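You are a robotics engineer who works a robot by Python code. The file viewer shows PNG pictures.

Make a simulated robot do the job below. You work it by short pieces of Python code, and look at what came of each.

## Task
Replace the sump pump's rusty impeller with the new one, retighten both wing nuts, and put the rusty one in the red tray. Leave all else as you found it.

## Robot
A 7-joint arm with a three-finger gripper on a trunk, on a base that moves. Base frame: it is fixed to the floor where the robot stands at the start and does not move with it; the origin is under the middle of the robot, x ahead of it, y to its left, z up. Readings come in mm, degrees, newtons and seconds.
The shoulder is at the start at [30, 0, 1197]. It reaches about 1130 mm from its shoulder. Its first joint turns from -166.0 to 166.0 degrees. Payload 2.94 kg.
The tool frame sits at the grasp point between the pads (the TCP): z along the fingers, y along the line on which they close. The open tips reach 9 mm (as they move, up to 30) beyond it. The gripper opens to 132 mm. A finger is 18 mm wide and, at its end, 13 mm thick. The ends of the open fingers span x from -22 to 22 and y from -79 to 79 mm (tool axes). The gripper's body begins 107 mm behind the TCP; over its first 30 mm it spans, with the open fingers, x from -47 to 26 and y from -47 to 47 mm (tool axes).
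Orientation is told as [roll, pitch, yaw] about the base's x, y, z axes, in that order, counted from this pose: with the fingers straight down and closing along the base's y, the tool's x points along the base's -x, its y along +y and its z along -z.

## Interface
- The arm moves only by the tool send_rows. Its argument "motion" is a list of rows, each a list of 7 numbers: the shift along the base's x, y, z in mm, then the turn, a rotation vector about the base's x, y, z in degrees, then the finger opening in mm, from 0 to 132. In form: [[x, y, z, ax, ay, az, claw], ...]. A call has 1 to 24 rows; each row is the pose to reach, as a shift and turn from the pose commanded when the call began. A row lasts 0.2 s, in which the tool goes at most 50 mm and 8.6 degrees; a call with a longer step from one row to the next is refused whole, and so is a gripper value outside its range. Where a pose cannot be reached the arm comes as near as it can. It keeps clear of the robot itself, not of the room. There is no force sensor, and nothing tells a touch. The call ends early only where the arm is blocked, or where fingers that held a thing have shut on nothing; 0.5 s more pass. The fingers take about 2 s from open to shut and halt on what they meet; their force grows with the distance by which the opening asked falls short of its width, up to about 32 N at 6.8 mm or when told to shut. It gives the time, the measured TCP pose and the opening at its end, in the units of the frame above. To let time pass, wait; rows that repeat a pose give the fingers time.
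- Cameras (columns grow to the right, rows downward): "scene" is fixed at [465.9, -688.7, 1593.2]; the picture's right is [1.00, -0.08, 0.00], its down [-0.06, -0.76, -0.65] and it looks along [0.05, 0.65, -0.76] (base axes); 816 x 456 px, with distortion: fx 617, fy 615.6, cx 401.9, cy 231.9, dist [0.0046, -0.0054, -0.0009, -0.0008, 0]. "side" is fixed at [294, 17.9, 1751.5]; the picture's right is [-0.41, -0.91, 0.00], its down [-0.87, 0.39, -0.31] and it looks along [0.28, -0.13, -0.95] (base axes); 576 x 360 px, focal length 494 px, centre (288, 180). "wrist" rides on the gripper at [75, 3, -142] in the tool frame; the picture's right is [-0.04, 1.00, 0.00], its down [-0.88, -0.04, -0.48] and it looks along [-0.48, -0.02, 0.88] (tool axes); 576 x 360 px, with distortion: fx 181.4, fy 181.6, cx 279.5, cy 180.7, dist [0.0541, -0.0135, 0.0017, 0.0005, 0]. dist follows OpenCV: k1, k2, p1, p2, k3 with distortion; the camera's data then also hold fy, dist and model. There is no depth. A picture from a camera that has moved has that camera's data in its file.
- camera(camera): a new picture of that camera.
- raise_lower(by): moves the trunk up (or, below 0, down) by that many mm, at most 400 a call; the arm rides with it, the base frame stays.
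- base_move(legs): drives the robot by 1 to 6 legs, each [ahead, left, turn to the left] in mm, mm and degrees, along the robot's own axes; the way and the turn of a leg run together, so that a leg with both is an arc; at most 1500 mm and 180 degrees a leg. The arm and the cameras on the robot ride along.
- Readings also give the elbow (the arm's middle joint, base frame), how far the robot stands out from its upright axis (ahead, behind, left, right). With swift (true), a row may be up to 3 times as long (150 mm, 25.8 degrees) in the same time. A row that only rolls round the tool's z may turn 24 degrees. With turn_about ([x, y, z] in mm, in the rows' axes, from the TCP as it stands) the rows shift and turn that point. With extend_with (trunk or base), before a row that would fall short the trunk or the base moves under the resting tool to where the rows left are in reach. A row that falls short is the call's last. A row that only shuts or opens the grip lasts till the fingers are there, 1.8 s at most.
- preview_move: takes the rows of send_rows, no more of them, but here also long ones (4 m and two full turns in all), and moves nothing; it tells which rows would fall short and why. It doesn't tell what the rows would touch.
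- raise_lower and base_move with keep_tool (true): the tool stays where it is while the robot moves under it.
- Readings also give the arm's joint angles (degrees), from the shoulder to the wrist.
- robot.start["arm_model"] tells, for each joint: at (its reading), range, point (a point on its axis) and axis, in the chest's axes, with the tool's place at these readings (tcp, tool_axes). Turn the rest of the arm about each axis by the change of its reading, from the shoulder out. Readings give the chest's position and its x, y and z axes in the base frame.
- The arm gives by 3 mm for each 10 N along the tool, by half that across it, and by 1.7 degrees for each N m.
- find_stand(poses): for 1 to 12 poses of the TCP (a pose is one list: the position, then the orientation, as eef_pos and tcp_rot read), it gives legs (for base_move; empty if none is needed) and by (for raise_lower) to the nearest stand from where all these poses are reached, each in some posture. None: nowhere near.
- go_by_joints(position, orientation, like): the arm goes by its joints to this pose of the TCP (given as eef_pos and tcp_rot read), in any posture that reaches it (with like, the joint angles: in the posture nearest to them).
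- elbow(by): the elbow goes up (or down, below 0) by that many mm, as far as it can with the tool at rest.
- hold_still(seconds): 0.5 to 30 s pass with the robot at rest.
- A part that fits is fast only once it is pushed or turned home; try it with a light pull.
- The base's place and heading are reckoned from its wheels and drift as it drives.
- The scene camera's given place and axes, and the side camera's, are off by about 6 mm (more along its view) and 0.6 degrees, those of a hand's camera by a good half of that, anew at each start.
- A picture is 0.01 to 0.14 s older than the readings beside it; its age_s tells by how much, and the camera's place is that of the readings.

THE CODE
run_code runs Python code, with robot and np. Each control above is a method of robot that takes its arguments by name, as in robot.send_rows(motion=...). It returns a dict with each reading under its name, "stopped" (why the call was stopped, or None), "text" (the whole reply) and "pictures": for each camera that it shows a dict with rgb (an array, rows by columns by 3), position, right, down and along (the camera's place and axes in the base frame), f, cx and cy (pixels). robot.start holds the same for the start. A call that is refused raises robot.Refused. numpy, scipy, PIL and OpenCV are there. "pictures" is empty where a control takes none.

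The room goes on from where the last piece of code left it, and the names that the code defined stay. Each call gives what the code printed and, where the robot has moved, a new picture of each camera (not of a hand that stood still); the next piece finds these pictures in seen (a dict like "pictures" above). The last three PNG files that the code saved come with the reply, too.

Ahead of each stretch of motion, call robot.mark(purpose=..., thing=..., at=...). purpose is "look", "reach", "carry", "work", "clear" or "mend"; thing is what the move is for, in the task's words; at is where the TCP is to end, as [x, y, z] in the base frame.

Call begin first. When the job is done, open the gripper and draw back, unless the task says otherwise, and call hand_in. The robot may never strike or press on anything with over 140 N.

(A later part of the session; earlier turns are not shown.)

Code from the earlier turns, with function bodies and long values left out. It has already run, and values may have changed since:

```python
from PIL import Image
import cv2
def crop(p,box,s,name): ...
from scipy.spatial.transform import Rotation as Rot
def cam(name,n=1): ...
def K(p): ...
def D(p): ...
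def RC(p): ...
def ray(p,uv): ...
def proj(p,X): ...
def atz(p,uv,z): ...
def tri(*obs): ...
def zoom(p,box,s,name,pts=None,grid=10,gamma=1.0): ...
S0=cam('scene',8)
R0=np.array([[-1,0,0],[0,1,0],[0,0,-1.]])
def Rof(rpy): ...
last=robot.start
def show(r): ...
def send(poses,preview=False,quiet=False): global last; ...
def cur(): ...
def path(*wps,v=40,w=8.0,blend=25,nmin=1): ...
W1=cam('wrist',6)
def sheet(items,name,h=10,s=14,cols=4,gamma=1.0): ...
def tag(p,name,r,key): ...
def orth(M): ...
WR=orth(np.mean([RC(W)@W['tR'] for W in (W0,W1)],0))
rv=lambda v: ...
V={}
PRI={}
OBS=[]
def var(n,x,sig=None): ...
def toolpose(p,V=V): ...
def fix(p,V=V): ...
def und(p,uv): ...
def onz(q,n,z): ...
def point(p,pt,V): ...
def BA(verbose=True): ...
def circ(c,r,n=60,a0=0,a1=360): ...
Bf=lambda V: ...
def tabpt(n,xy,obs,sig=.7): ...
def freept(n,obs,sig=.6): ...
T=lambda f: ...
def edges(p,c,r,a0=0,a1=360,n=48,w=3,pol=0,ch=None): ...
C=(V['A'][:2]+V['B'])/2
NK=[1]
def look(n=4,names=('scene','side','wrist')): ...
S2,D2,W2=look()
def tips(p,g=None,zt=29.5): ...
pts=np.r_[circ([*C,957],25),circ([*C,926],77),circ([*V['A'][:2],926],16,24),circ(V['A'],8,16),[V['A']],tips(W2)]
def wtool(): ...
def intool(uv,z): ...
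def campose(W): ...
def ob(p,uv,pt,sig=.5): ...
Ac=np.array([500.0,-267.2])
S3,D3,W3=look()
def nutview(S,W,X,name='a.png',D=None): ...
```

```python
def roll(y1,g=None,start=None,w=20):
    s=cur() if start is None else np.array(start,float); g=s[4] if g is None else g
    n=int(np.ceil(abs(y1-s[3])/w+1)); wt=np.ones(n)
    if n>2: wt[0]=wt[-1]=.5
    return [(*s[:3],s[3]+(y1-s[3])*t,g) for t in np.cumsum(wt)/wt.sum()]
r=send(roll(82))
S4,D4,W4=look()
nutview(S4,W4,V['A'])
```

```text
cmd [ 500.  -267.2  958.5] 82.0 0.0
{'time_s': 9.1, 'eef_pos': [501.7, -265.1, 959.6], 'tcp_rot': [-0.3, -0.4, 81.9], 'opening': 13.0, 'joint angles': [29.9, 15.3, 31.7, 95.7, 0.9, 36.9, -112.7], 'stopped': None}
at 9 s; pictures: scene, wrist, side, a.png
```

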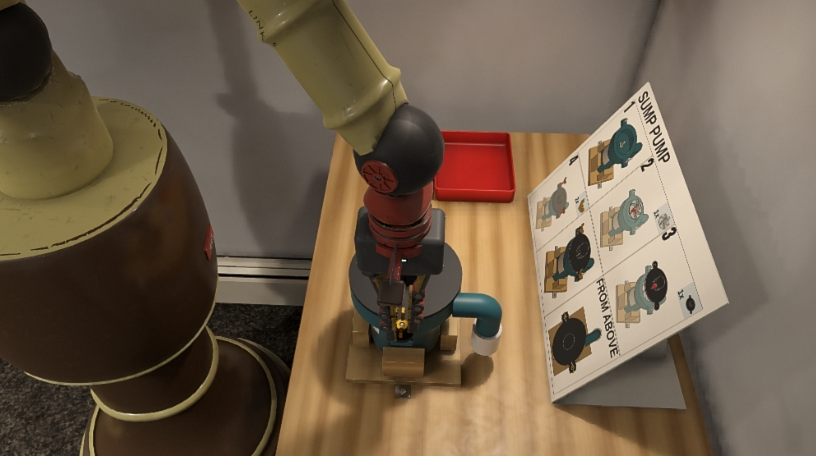

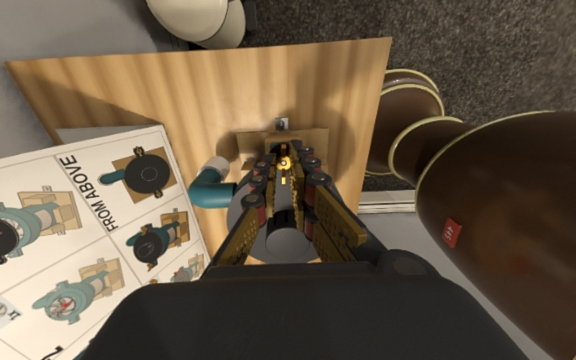

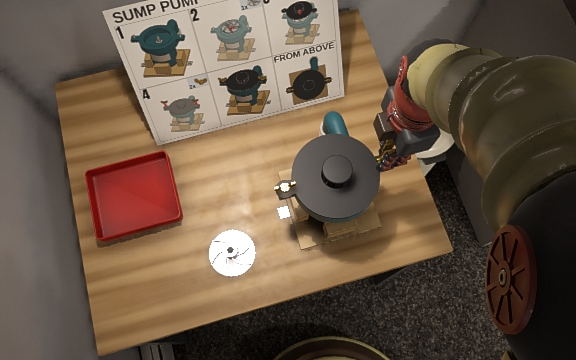

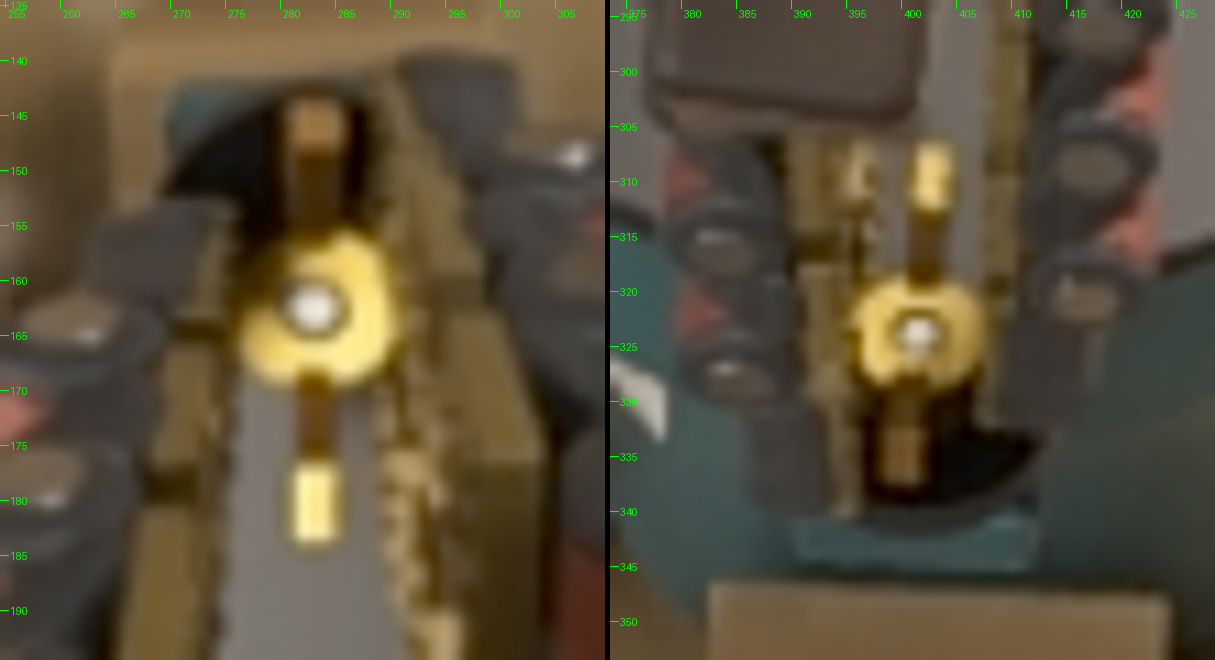

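```python
print(last['text'].split('\n')[6], campose(W3),campose(W4))
st=(*Ac,961.5,90,0)
r=send([st]+roll(136,start=st))
S5,D5,W5=look()
nutview(S5,W5,V['A']); print(campose(W5))
```

```text
joints allow a turn about the tool's z of: [280.0, -60.0] (array([ 500. , -266.8,  960. ]), array([-9.000e-02,  3.200e-01, -9.821e+01])) (array([ 501.2, -264.3,  959.6]), array([-0.42, -0.23, 81.92]))
cmd [ 500.  -267.2  961.5] 136.0 0.0
{'time_s': 10.4, 'eef_pos': [500.2, -265.7, 959.9], 'tcp_rot': [-0.3, 0.4, 136.3], 'opening': 13.0, 'joint angles': [29.8, 14.8, 32.0, 95.9, 0.5, 36.6, -166.5], 'stopped': None}
(array([ 500.1, -266. ,  960. ]), array([ -0.29,   0.37, 136.43]))
at 10 s; pictures: scene, wrist, side, a.png
```

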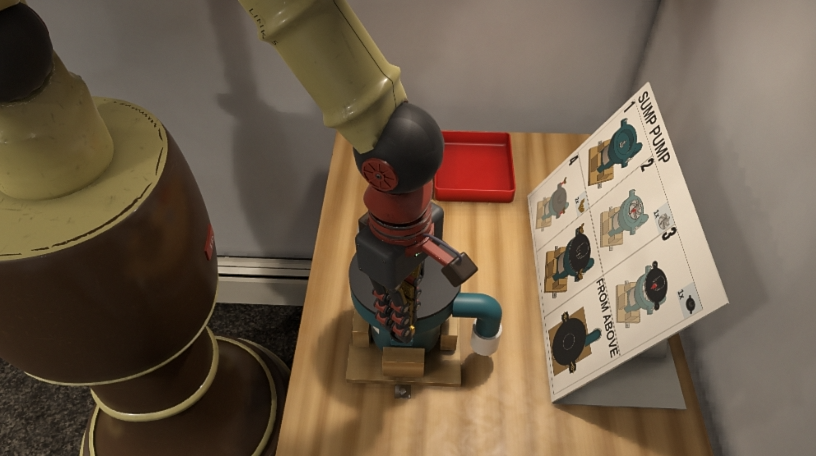

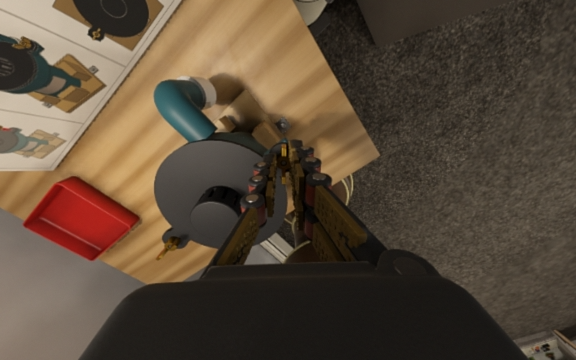

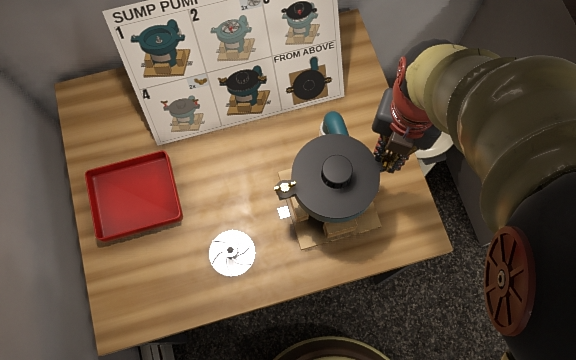

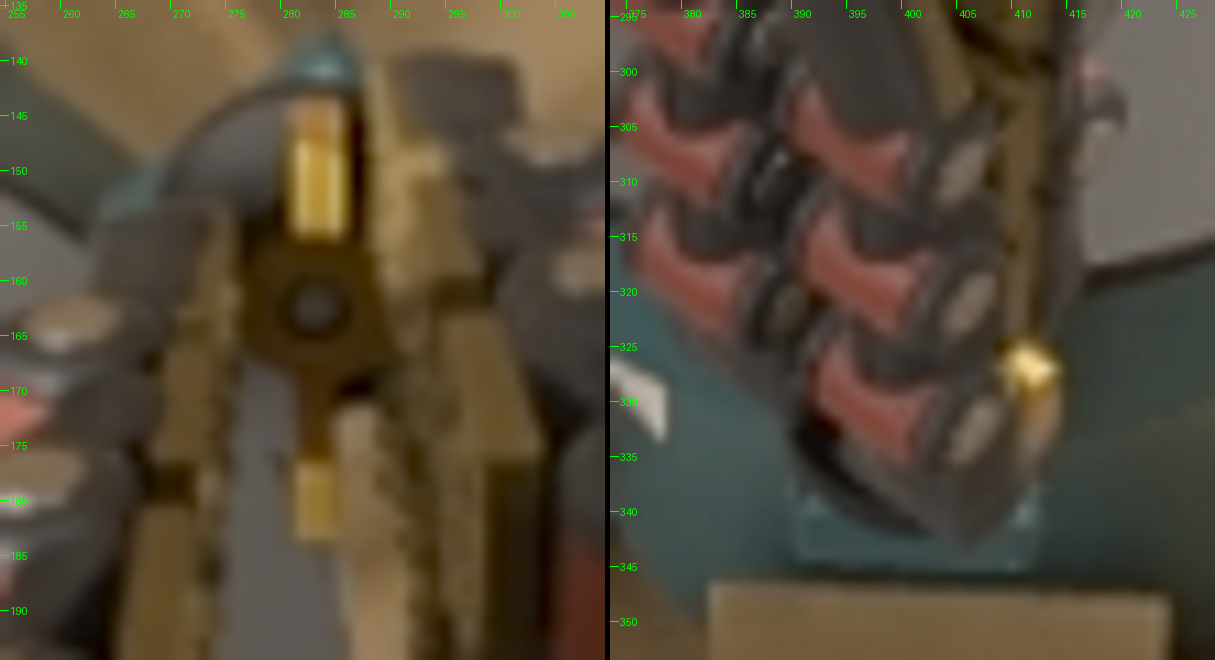

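```python
def regrip(xy,z,y1,gopen=48):
    s=cur(); rows=[(*s[:4],gopen)]
    sg=np.sign(y1-s[3]); st=(*xy,z,s[3]+8*sg,gopen)
    rows+=[st]+roll(y1,start=st,w=23)+[(*xy,z,y1,0)]
    return send(rows)
def stroke(xy,z,y1,w=22):
    s=cur(); st=(*xy,z,s[3]+8*np.sign(y1-s[3]),0)
    return send([st]+roll(y1,start=st,w=w))
r=regrip(Ac,959,-44)
S6,D6,W6=look(); nutview(S6,W6,V['A'],'a.png')
r=stroke(Ac,962.5,136)
S7,D7,W7=look(); nutview(S7,W7,V['A'],'b.png'); print(campose(W6),campose(W7))
```

```text
cmd [ 500.  -267.2  959. ] -44.0 0.0
{'time_s': 15.1, 'eef_pos': [499.1, -265.5, 960.0], 'tcp_rot': [0.0, -0.1, -44.1], 'opening': 13.0, 'joint angles': [29.7, 15.0, 32.3, 95.2, 0.2, 37.3, 14.2], 'stopped': None}
cmd [ 500.  -267.2  962.5] 136.0 0.0
{'time_s': 17.7, 'eef_pos': [501.3, -266.4, 962.0], 'tcp_rot': [-0.4, 0.1, 135.9], 'opening': 13.0, 'joint angles': [29.8, 14.4, 32.7, 95.2, 0.6, 37.2, -166.2], 'stopped': None}
(array([ 499.6, -265.2,  961.2]), array([ 3.0e-02,  1.2e-01, -4.4e+01])) (array([ 499.8, -264.6,  961. ]), array([ -0.32,   0.14, 135.96]))
at 18 s; pictures: scene, wrist, side, a.png, b.png
```

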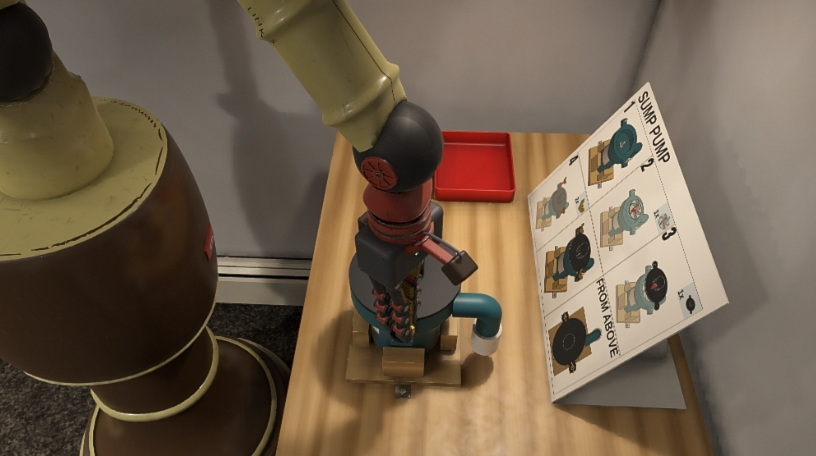

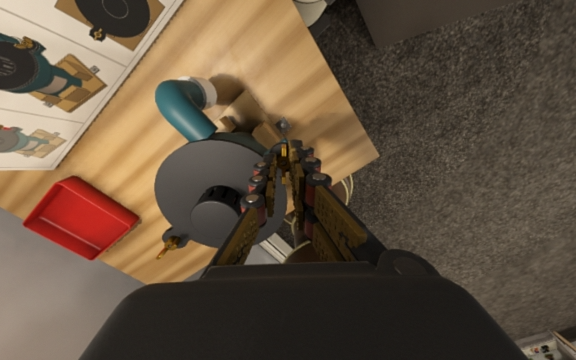

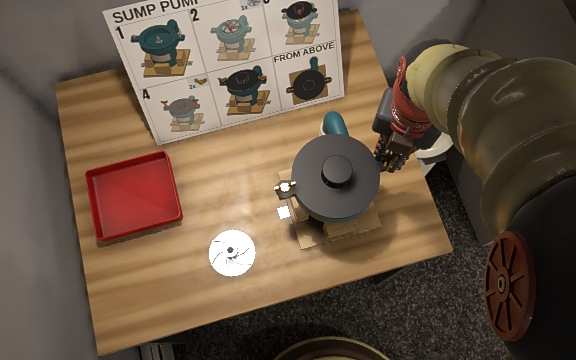

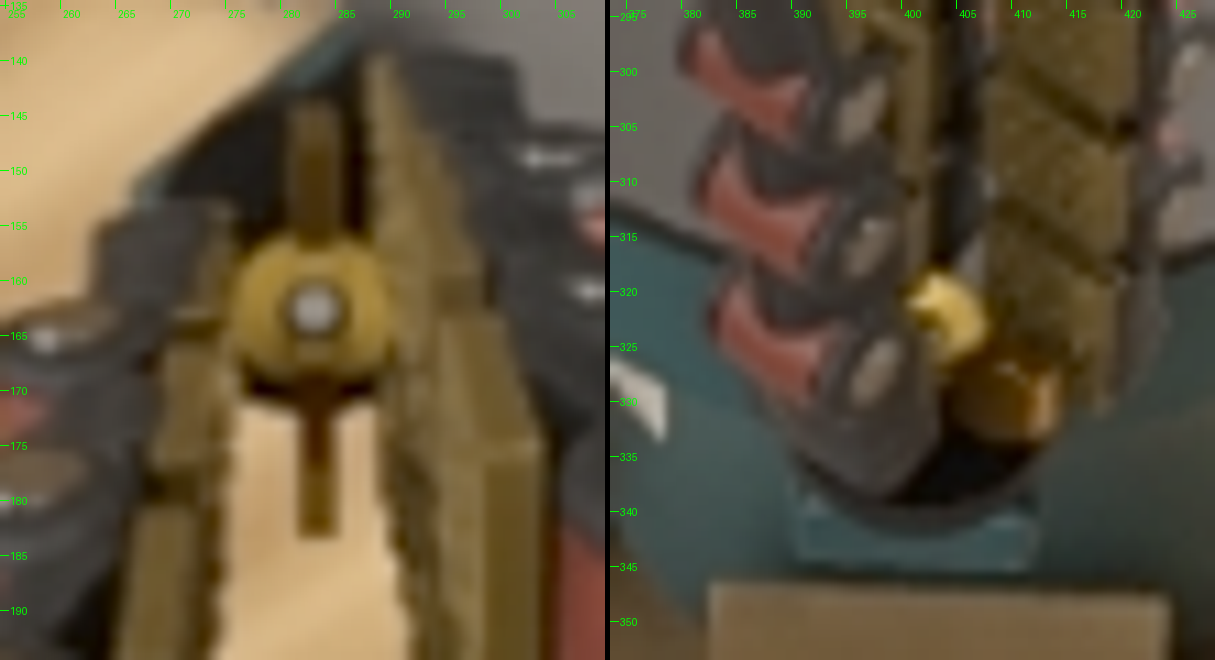

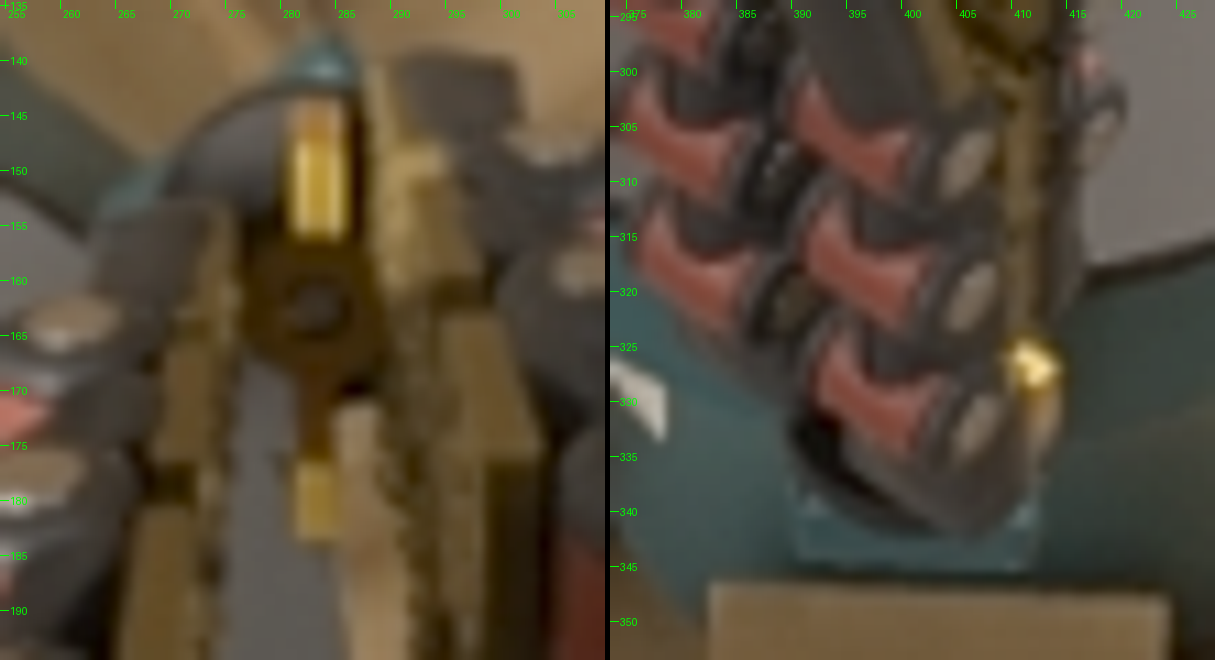

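```python
def shift(p,q,box):
    a=cv2.cvtColor(p['rgb'],cv2.COLOR_RGB2GRAY).astype(np.float32); b=cv2.cvtColor(q['rgb'],cv2.COLOR_RGB2GRAY).astype(np.float32)
    t=a[box[1]:box[3],box[0]:box[2]]; M=np.array([[1,0,box[0]],[0,1,box[1]]],np.float32)
    cc,M=cv2.findTransformECC(t,b,M,cv2.MOTION_TRANSLATION,(3,100,1e-6),None,3)
    return (M[:,2]-box[:2]).round(2),round(cc,3)
print('px per mm z',proj(fix(S5),V['A']+[0,0,1])-proj(fix(S5),V['A']))
print('fingers',shift(S5,S7,(385,300,415,335)),'wing',shift(S5,S7,(406,321,417,335)),'body',shift(S5,S7,(365,200,440,260)),'static',shift(S5,S7,(440,280,510,360)))
```

```text
px per mm z [[-0.00478686 -0.43397713]]
fingers (array([ 0.11, -0.4 ]), 0.978) wing (array([ 0.21, -0.21]), 0.991) body (array([-0.31, -1.24]), 0.989) static (array([-0.02, -0.1 ]), 0.997)
at 18 s; pictures: none, as the robot has not moved
```

```python
turnA=414
r=regrip(Ac,959.5,-44)
S8,D8,W8=look(); nutview(S8,W8,V['A'],'a.png')
r=stroke(Ac,963.5,136); turnA+=180
S9,D9,W9=look(); nutview(S9,W9,V['A'],'b.png'); print(campose(W8),campose(W9))
print('fingers',shift(S7,S9,(385,300,415,335)),'wing',shift(S7,S9,(406,321,417,335)))
```

```text
cmd [ 500.  -267.2  959.5] -44.0 0.0
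{'time_s': 22.4, 'eef_pos': [498.6, -266.0, 960.6], 'tcp_rot': [0.0, 0.3, -44.2], 'opening': 13.7, 'joint angles': [29.7, 14.7, 33.0, 94.5, 0.3, 37.8, 14.2], 'stopped': None}
cmd [ 500.  -267.2  963.5] 136.0 0.0
{'time_s': 25.1, 'eef_pos': [501.3, -266.4, 962.1], 'tcp_rot': [-0.1, 0.2, 136.1], 'opening': 13.3, 'joint angles': [29.8, 14.7, 32.2, 95.6, 0.5, 36.9, -166.1], 'stopped': None}
(array([ 498.5, -266.3,  960.6]), array([ 2.000e-02,  3.400e-01, -4.419e+01])) (array([ 499.8, -265.2,  962.2]), array([ -0.22,   0.2 , 136.08]))
fingers (array([0.18, 0.21]), 0.968) wing (array([0.16, 0.05]), 0.983)
at 25 s; pictures: scene, wrist, side, a.png, b.png
```

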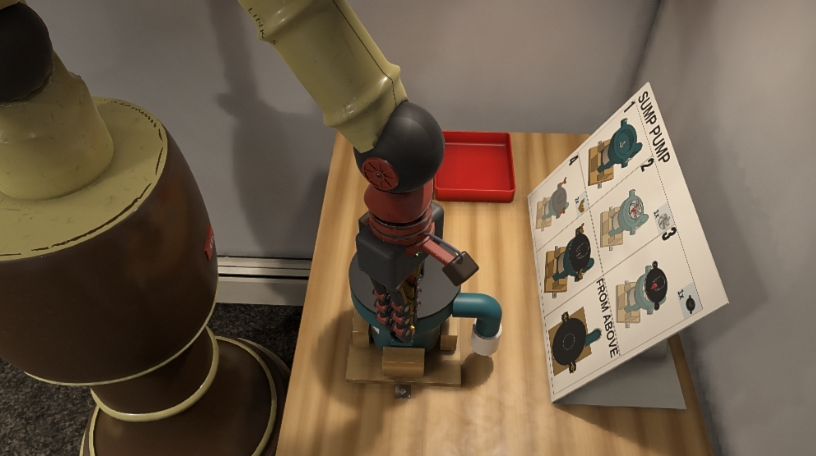

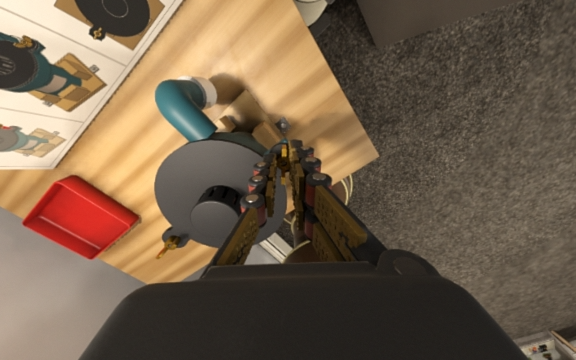

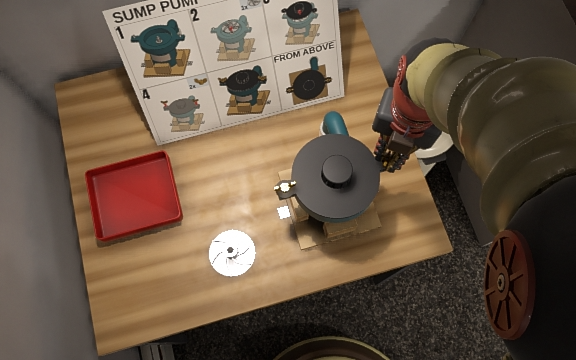

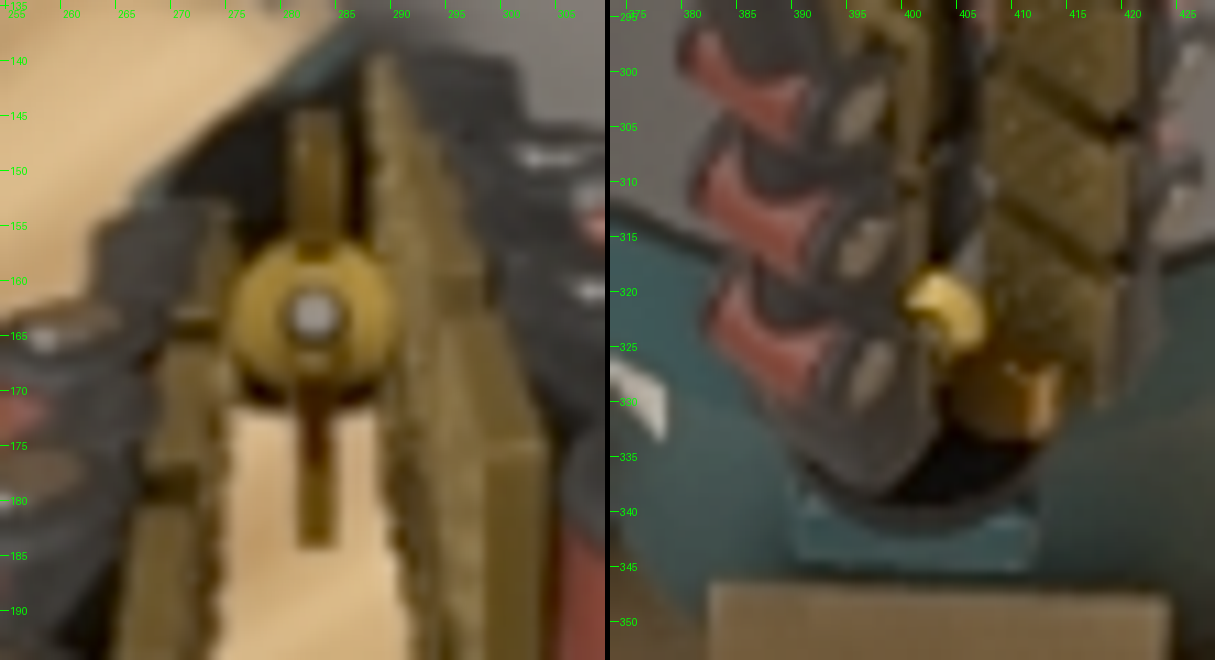

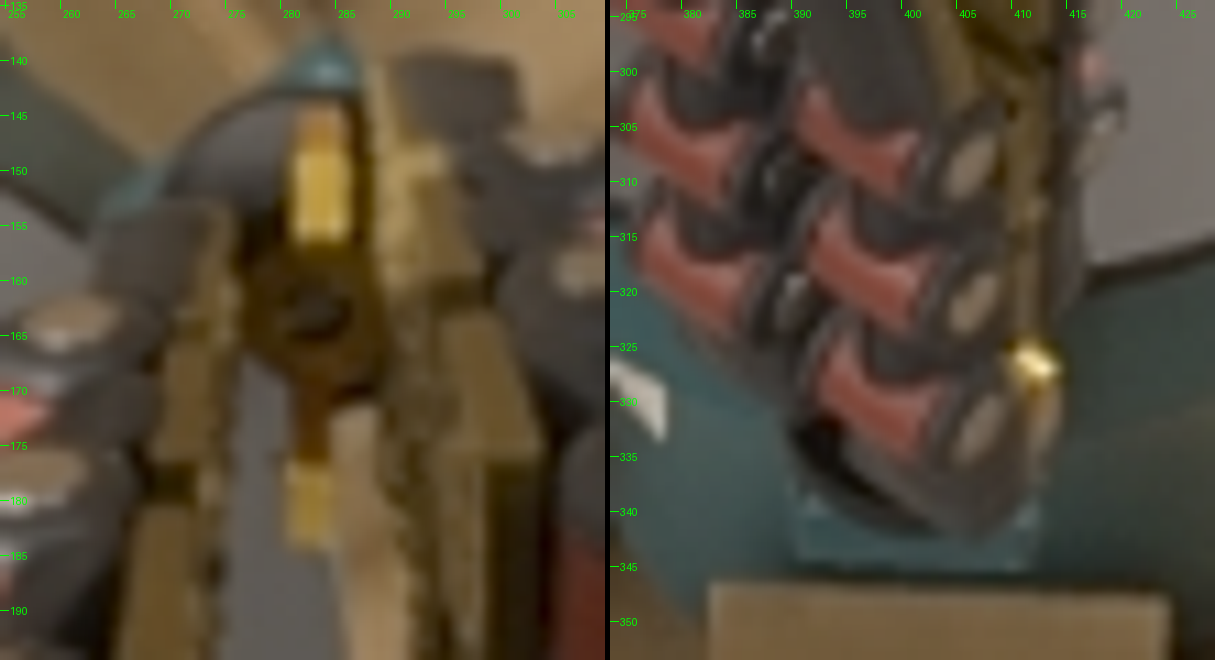

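```python
for a,b in [(W5,W7),(W7,W9)]:
    print('nutB',shift(a,b,(155,225,192,262)),'knob',shift(a,b,(185,180,235,235)),'pipe',shift(a,b,(150,72,222,140)),'corner',shift(a,b,(350,130,392,175)),'tray',shift(a,b,(20,170,145,262)))
q=fix(W5)
for n,X in [('nutB',Bf(V)),('knob',[*C,950]),('corner',np.r_[V['c2'],V['ztab']])]:
    print(n,[(proj(q,np.array(X)-d)-proj(q,X))[0].round(2) for d in np.eye(3)])
print('hub/wing at regrip',shift(S6,S8,(401,316,416,336)),'fingers',shift(S6,S8,(380,300,402,335)))
print('body',shift(S7,S9,(365,200,440,260)))
for a,b in [(D5,D7),(D7,D9)]: print('side fingers',shift(a,b,(378,138,405,170)))
pts=np.r_[circ([*C,957],25),circ([*C,926],77),circ([*V['A'][:2],926],16,24),circ(V['A'],8,16),[V['A'],Bf(V)]]
zoom(W9,(140,120,320,270),6,'a.png',pts=proj(fix(W9),pts),gamma=.6)
sheet([(w,(283,163)) for w in (W3,W4,W5,W6,W7,W8,W9)],'b.png',gamma=.5)
```

```text
nutB (array([-0.  , -0.54]), 0.999) knob (array([ 0.17, -0.53]), 0.999) pipe (array([0.66, 0.06]), 0.997) corner (array([-0.5 ,  0.59]), 0.999) tray (array([-0.15, -0.38]), 0.999)
nutB (array([-0.17, -0.37]), 0.999) knob (array([-0.14, -0.03]), 1.0) pipe (array([-0.05, -0.26]), 0.999) corner (array([-0.23, -0.  ]), 0.999) tray (array([-0.41, -0.76]), 0.999)
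nutB [array([0.72, 0.38]), array([ 0.4 , -0.41]), array([ 0.43, -0.62])]
knob [array([0.77, 0.5 ]), array([ 0.54, -0.53]), array([ 0.29, -0.6 ])]
corner [array([0.28, 0.33]), array([ 0.45, -0.34]), array([-0.25, -0.18])]
hub/wing at regrip (array([-0.06, -0.32]), 0.992) fingers (array([-0.22,  0.01]), 0.979)
body (array([0.83, 0.56]), 0.994)
side fingers (array([ 0.15, -0.31]), 0.965)
side fingers (array([ 0.24, -0.36]), 0.971)
at 25 s; pictures: a.png, b.png
```

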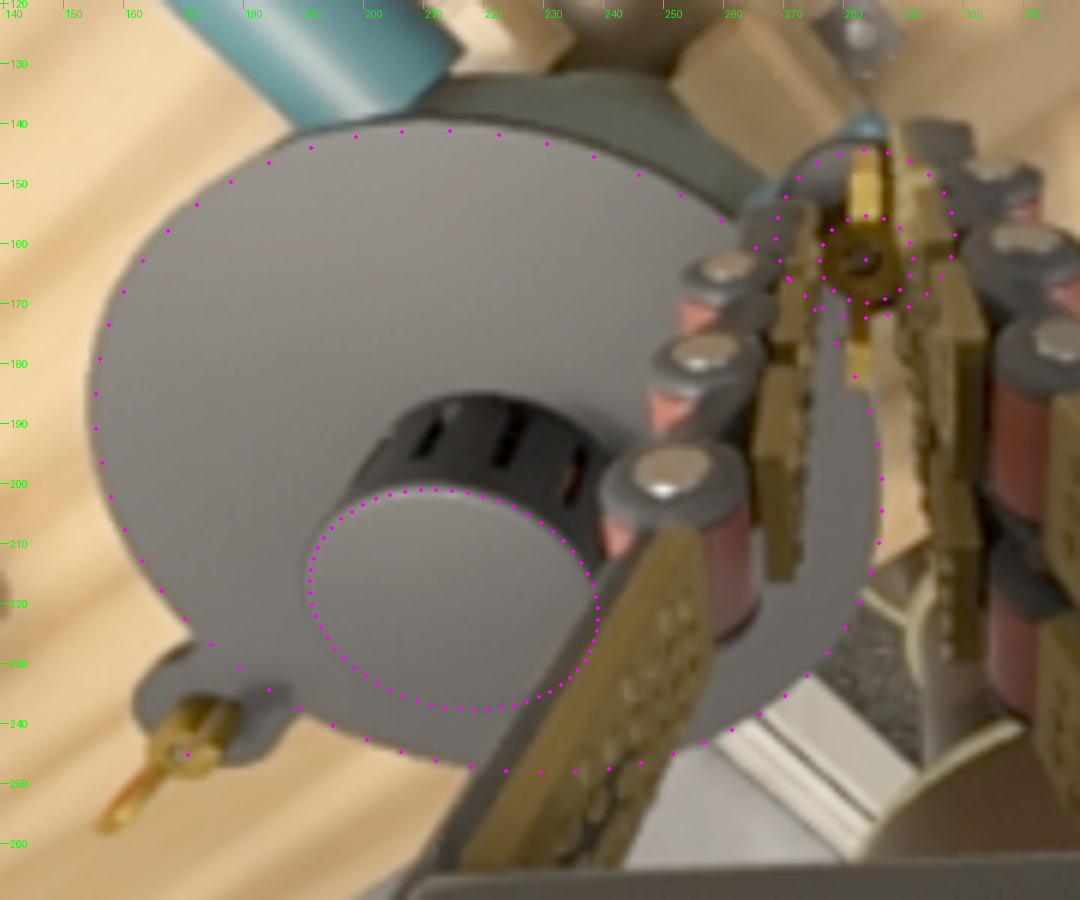

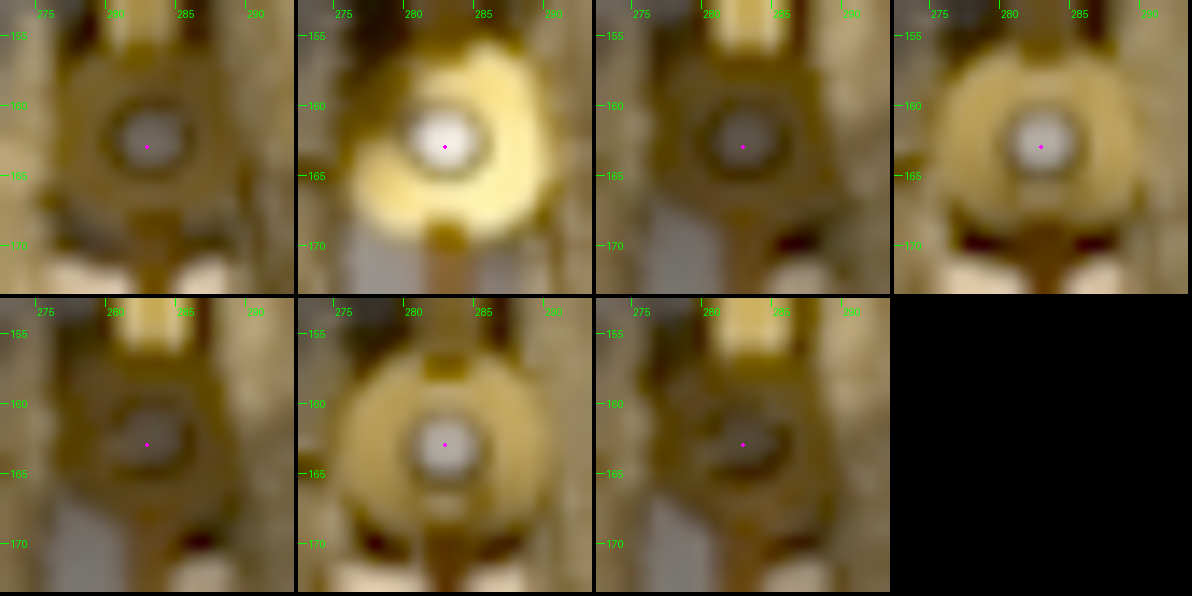

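```python
r=regrip(Ac,959.5,-44)
S10,D10,W10=look(); nutview(S10,W10,V['A'],'a.png')
r=stroke(Ac,963.5,136); turnA+=180
S11,D11,W11=look(); nutview(S11,W11,V['A'],'b.png'); print(campose(W10),campose(W11))
print('wing',shift(S9,S11,(406,321,417,335)),'nutB',shift(W9,W11,(155,225,192,262)),'knob',shift(W9,W11,(185,180,235,235)))
```

```text
cmd [ 500.  -267.2  959.5] -44.0 0.0
{'time_s': 29.4, 'eef_pos': [499.2, -266.0, 960.9], 'tcp_rot': [-0.1, 0.3, -44.2], 'opening': 13.3, 'joint angles': [29.6, 15.2, 32.3, 94.8, 0.0, 37.8, 14.5], 'stopped': None}
cmd [ 500.  -267.2  963.5] 136.0 0.0
{'time_s': 31.8, 'eef_pos': [501.5, -265.4, 961.9], 'tcp_rot': [-0.3, -0.2, 135.8], 'opening': 13.3, 'joint angles': [29.8, 14.4, 32.8, 95.1, 0.6, 37.3, -166.1], 'stopped': None}
(array([ 499.7, -265.6,  960.8]), array([ -0.2 ,   0.37, -44.09])) (array([ 500.2, -264.7,  961.3]), array([-2.6000e-01, -4.0000e-02,  1.3597e+02]))
wing (array([-0.47, -0.01]), 0.989) nutB (array([1.8 , 0.58]), 0.998) knob (array([0.63, 0.5 ]), 0.998)
at 32 s; pictures: scene, wrist, side, a.png, b.png
```

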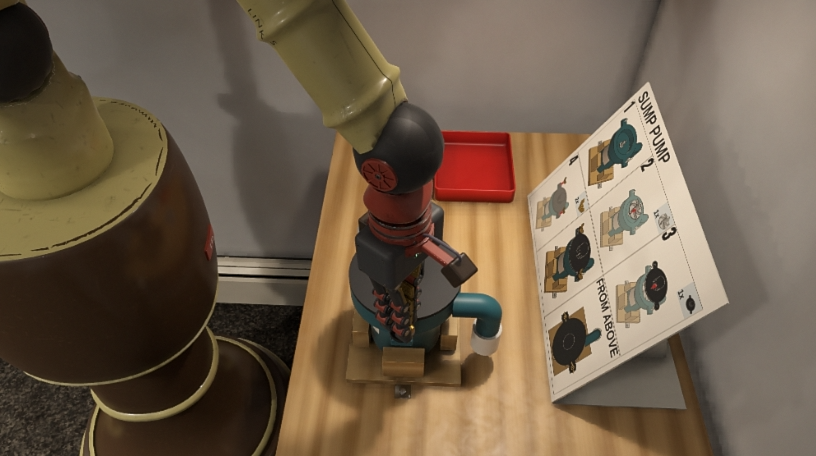

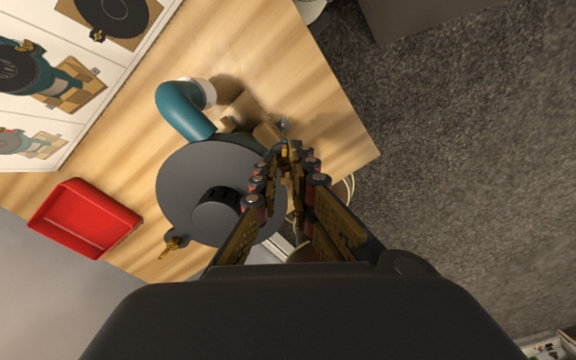

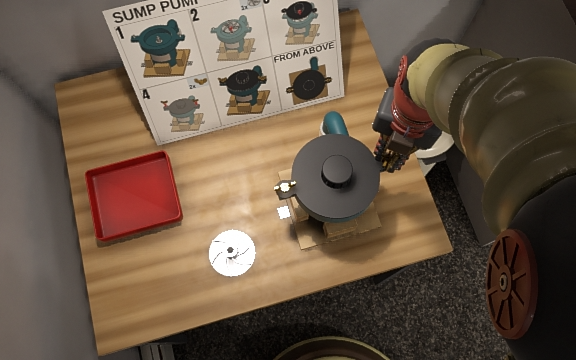

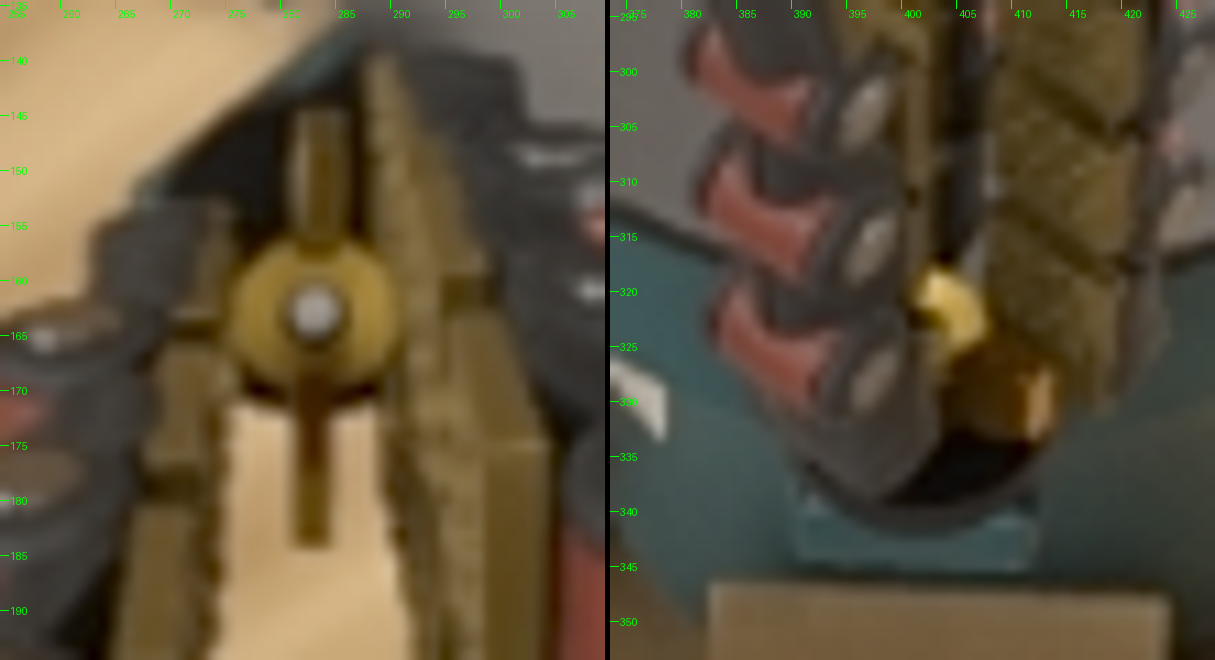

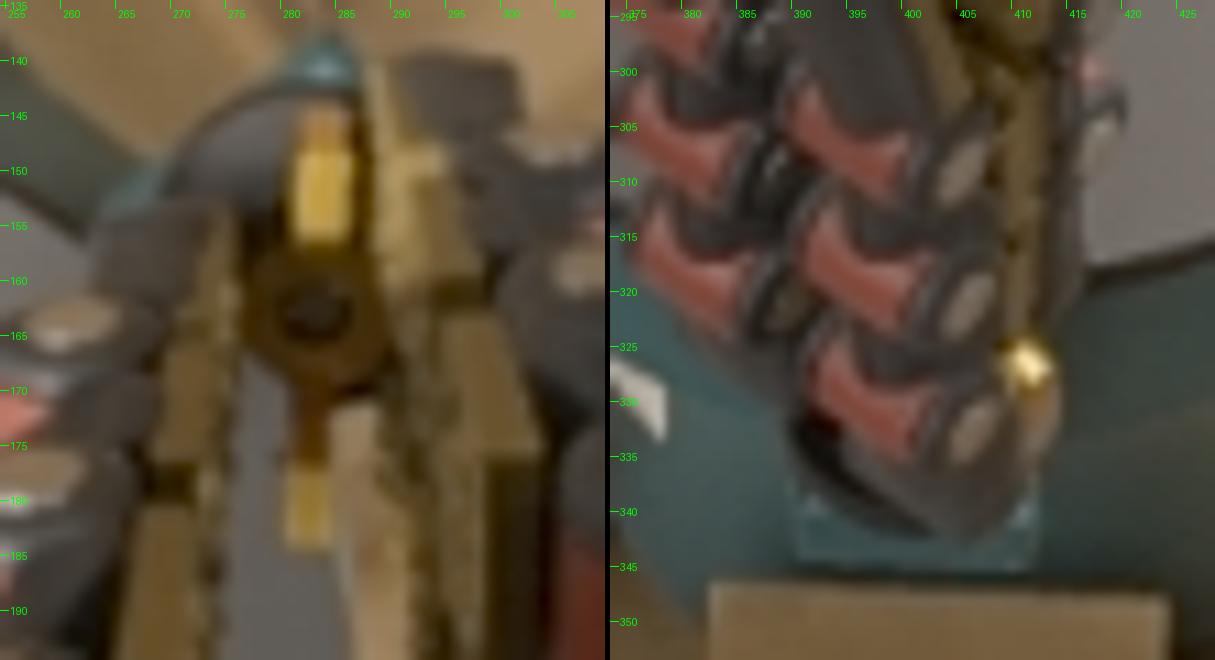

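```python
for a,b in [(S6,S8),(S8,S10)]: print(shift(a,b,(402,316,409,327)),shift(a,b,(440,280,510,360)))
sheet([(s,(404,325)) for s in (S0,S6,S8,S10)]+[(w,(283,163)) for w in (W2,W6,W8,W10)]+[(s,(411,328)) for s in (S5,S7,S9,S11)],'a.png',gamma=.6)
```

```text
(array([-0.04, -0.37]), 0.976) (array([ 0.02, -0.01]), 1.0)
(array([ 0.32, -0.05]), 0.964) (array([ 0.01, -0.01]), 1.0)
at 32 s; pictures: a.png
```

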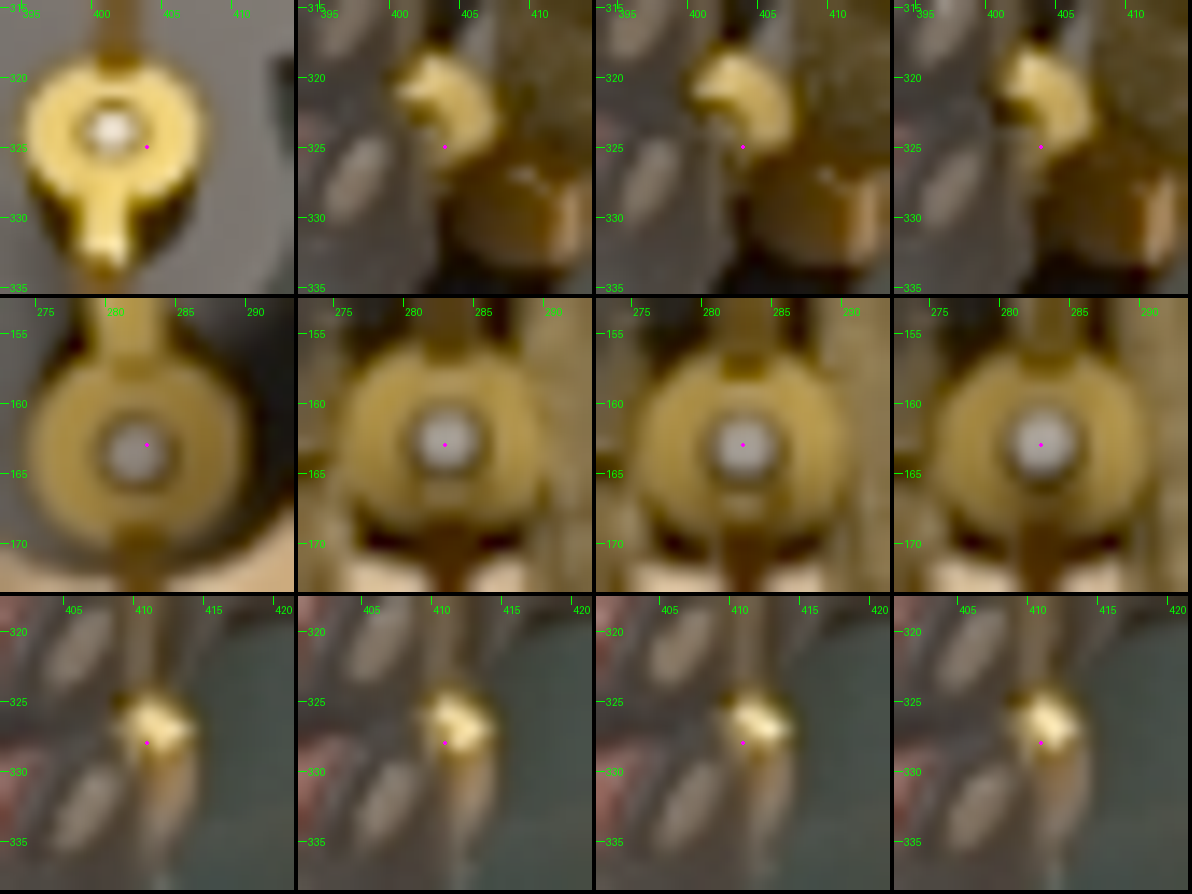

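```python
r=regrip(Ac,960,-44)
S12,D12,W12=look(); nutview(S12,W12,V['A'],'a.png')
r=stroke(Ac,965,136); turnA+=180
S13,D13,W13=look(); nutview(S13,W13,V['A'],'b.png'); print(campose(W12),campose(W13))
print('wing',shift(S11,S13,(406,321,417,335)),'nutB',shift(W11,W13,(155,225,192,262)),'knob',shift(W11,W13,(185,180,235,235)))
```

```text
cmd [ 500.  -267.2  960. ] -44.0 0.0
{'time_s': 36.2, 'eef_pos': [498.7, -265.2, 961.1], 'tcp_rot': [0.0, -0.1, -44.0], 'opening': 13.9, 'joint angles': [29.7, 14.3, 33.2, 94.8, 0.1, 37.4, 14.2], 'stopped': None}
cmd [ 500.  -267.2  965. ] 136.0 0.0
{'time_s': 38.6, 'eef_pos': [501.3, -265.2, 963.6], 'tcp_rot': [-0.3, 0.2, 135.8], 'opening': 13.0, 'joint angles': [29.8, 13.7, 33.5, 94.9, 0.7, 37.2, -166.1], 'stopped': None}
(array([ 499.2, -264.8,  961.6]), array([ 1.000e-01, -2.000e-02, -4.402e+01])) (array([ 499. , -265. ,  963.3]), array([ -0.37,   0.32, 135.91]))
wing (array([-0.4 ,  0.51]), 0.82) nutB (array([ 0.1 , -0.58]), 0.999) knob (array([ 0.2 , -0.68]), 0.998)
at 39 s; pictures: scene, wrist, side, a.png, b.png
```

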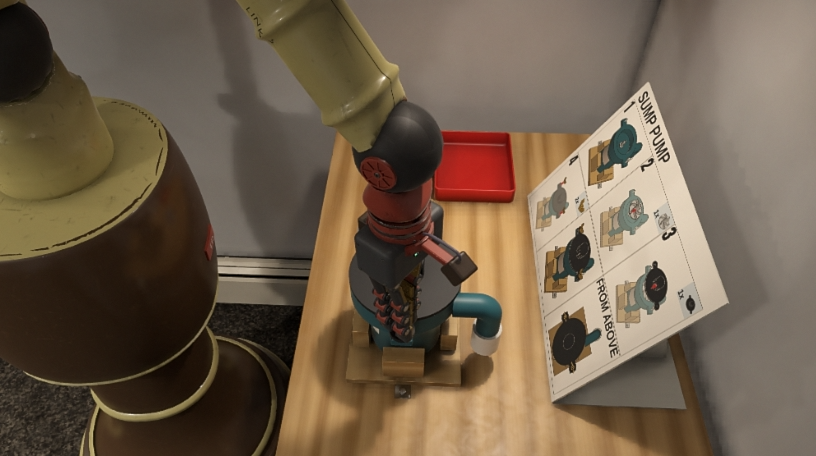

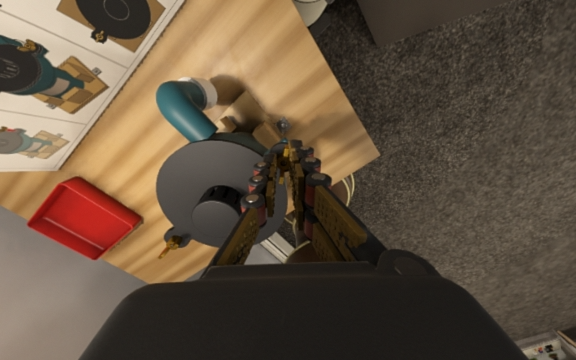

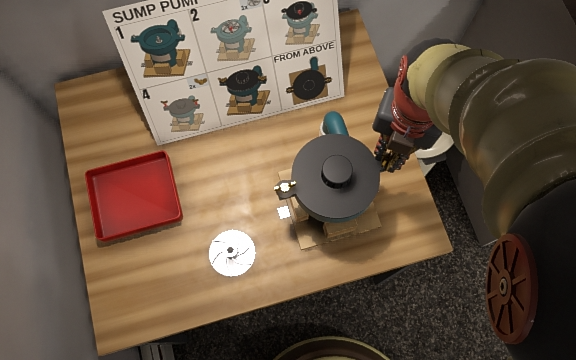

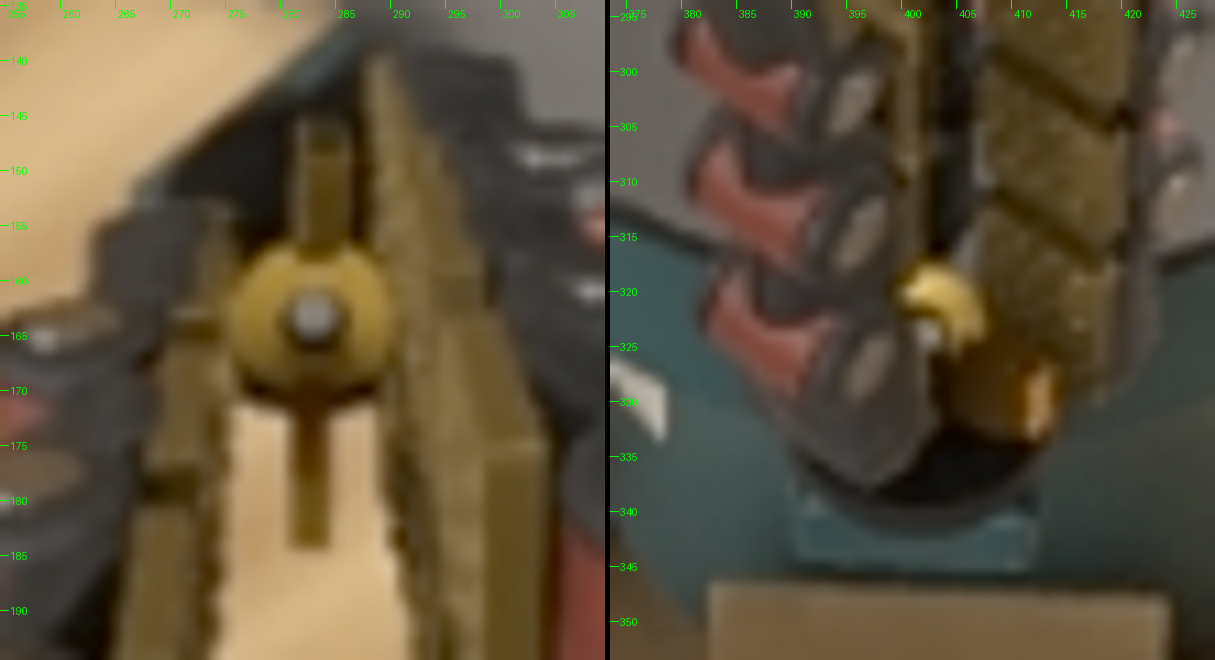

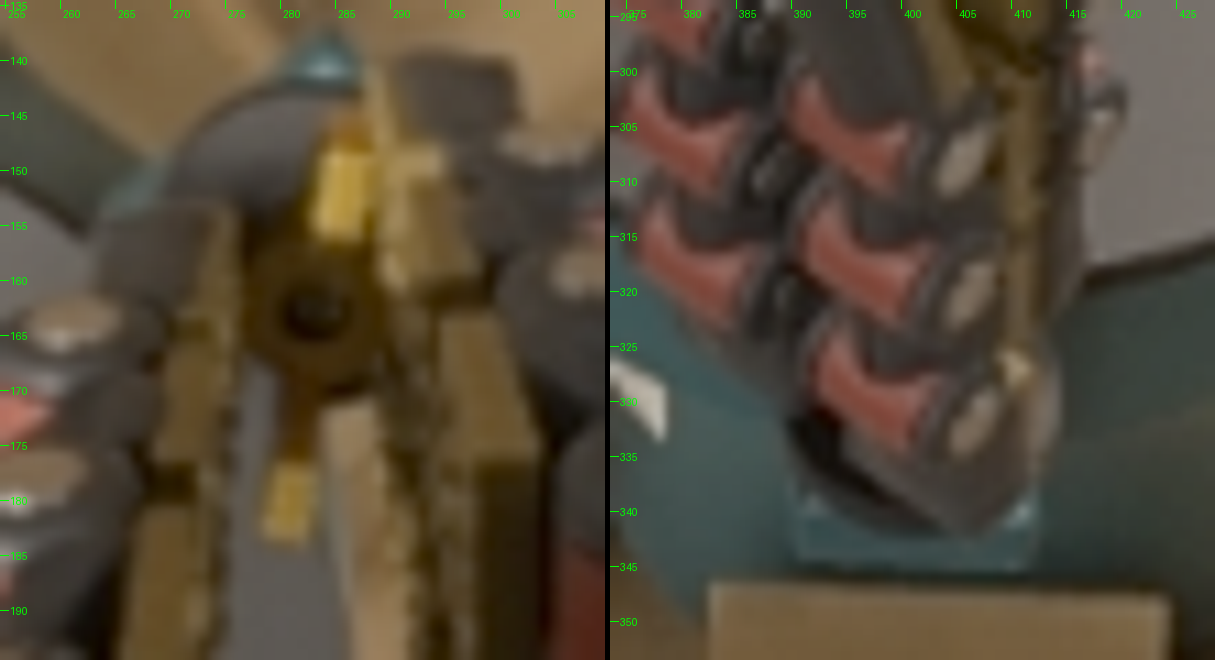

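```python
def wingang(a,b,z=14):
    d=intool(a,z)-intool(b,z); return -np.degrees(np.arctan2(d[1],d[0]))
da=wingang((285.9,149.5),(280.6,182)); print(da,wingang((282.4,148),(283.9,182)))
turnA+=da
r=regrip(Ac,960.5,-44+da)
S14,D14,W14=look(); nutview(S14,W14,V['A'],'a.png')
r=stroke(Ac,963.5,136); turnA+=180-da
S15,D15,W15=look(); nutview(S15,W15,V['A'],'b.png'); print(campose(W14),campose(W15),turnA)
print('wing',shift(S11,S15,(406,321,417,335)),'nutB',shift(W13,W15,(155,225,192,262)),'knob',shift(W13,W15,(185,180,235,235)))
```

```text
-10.39687968856431 0.4435898545433666
cmd [ 500.  -267.2  960.5] -54.4 0.0
{'time_s': 43.4, 'eef_pos': [500.2, -266.4, 961.9], 'tcp_rot': [0.3, 0.0, -54.7], 'opening': 13.0, 'joint angles': [29.9, 14.6, 32.5, 95.2, 0.5, 37.3, 24.2], 'stopped': None}
cmd [ 500.  -267.2  963.5] 136.0 0.0
{'time_s': 46.0, 'eef_pos': [500.8, -264.7, 963.1], 'tcp_rot': [-0.4, 0.2, 135.7], 'opening': 13.0, 'joint angles': [29.9, 14.1, 32.9, 95.1, 0.9, 37.3, -166.4], 'stopped': None}
(array([ 499.4, -265.7,  963.3]), array([ 3.600e-01,  5.000e-02, -5.447e+01])) (array([ 500.9, -264.9,  963.5]), array([ -0.59,   0.18, 135.73])) 1134.0
wing (array([ 0.19, -0.79]), 0.98) nutB (array([ 0.67, -0.12]), 0.997) knob (array([ 0.44, -0.33]), 0.998)
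at 46 s; pictures: scene, wrist, side, a.png, b.png
```

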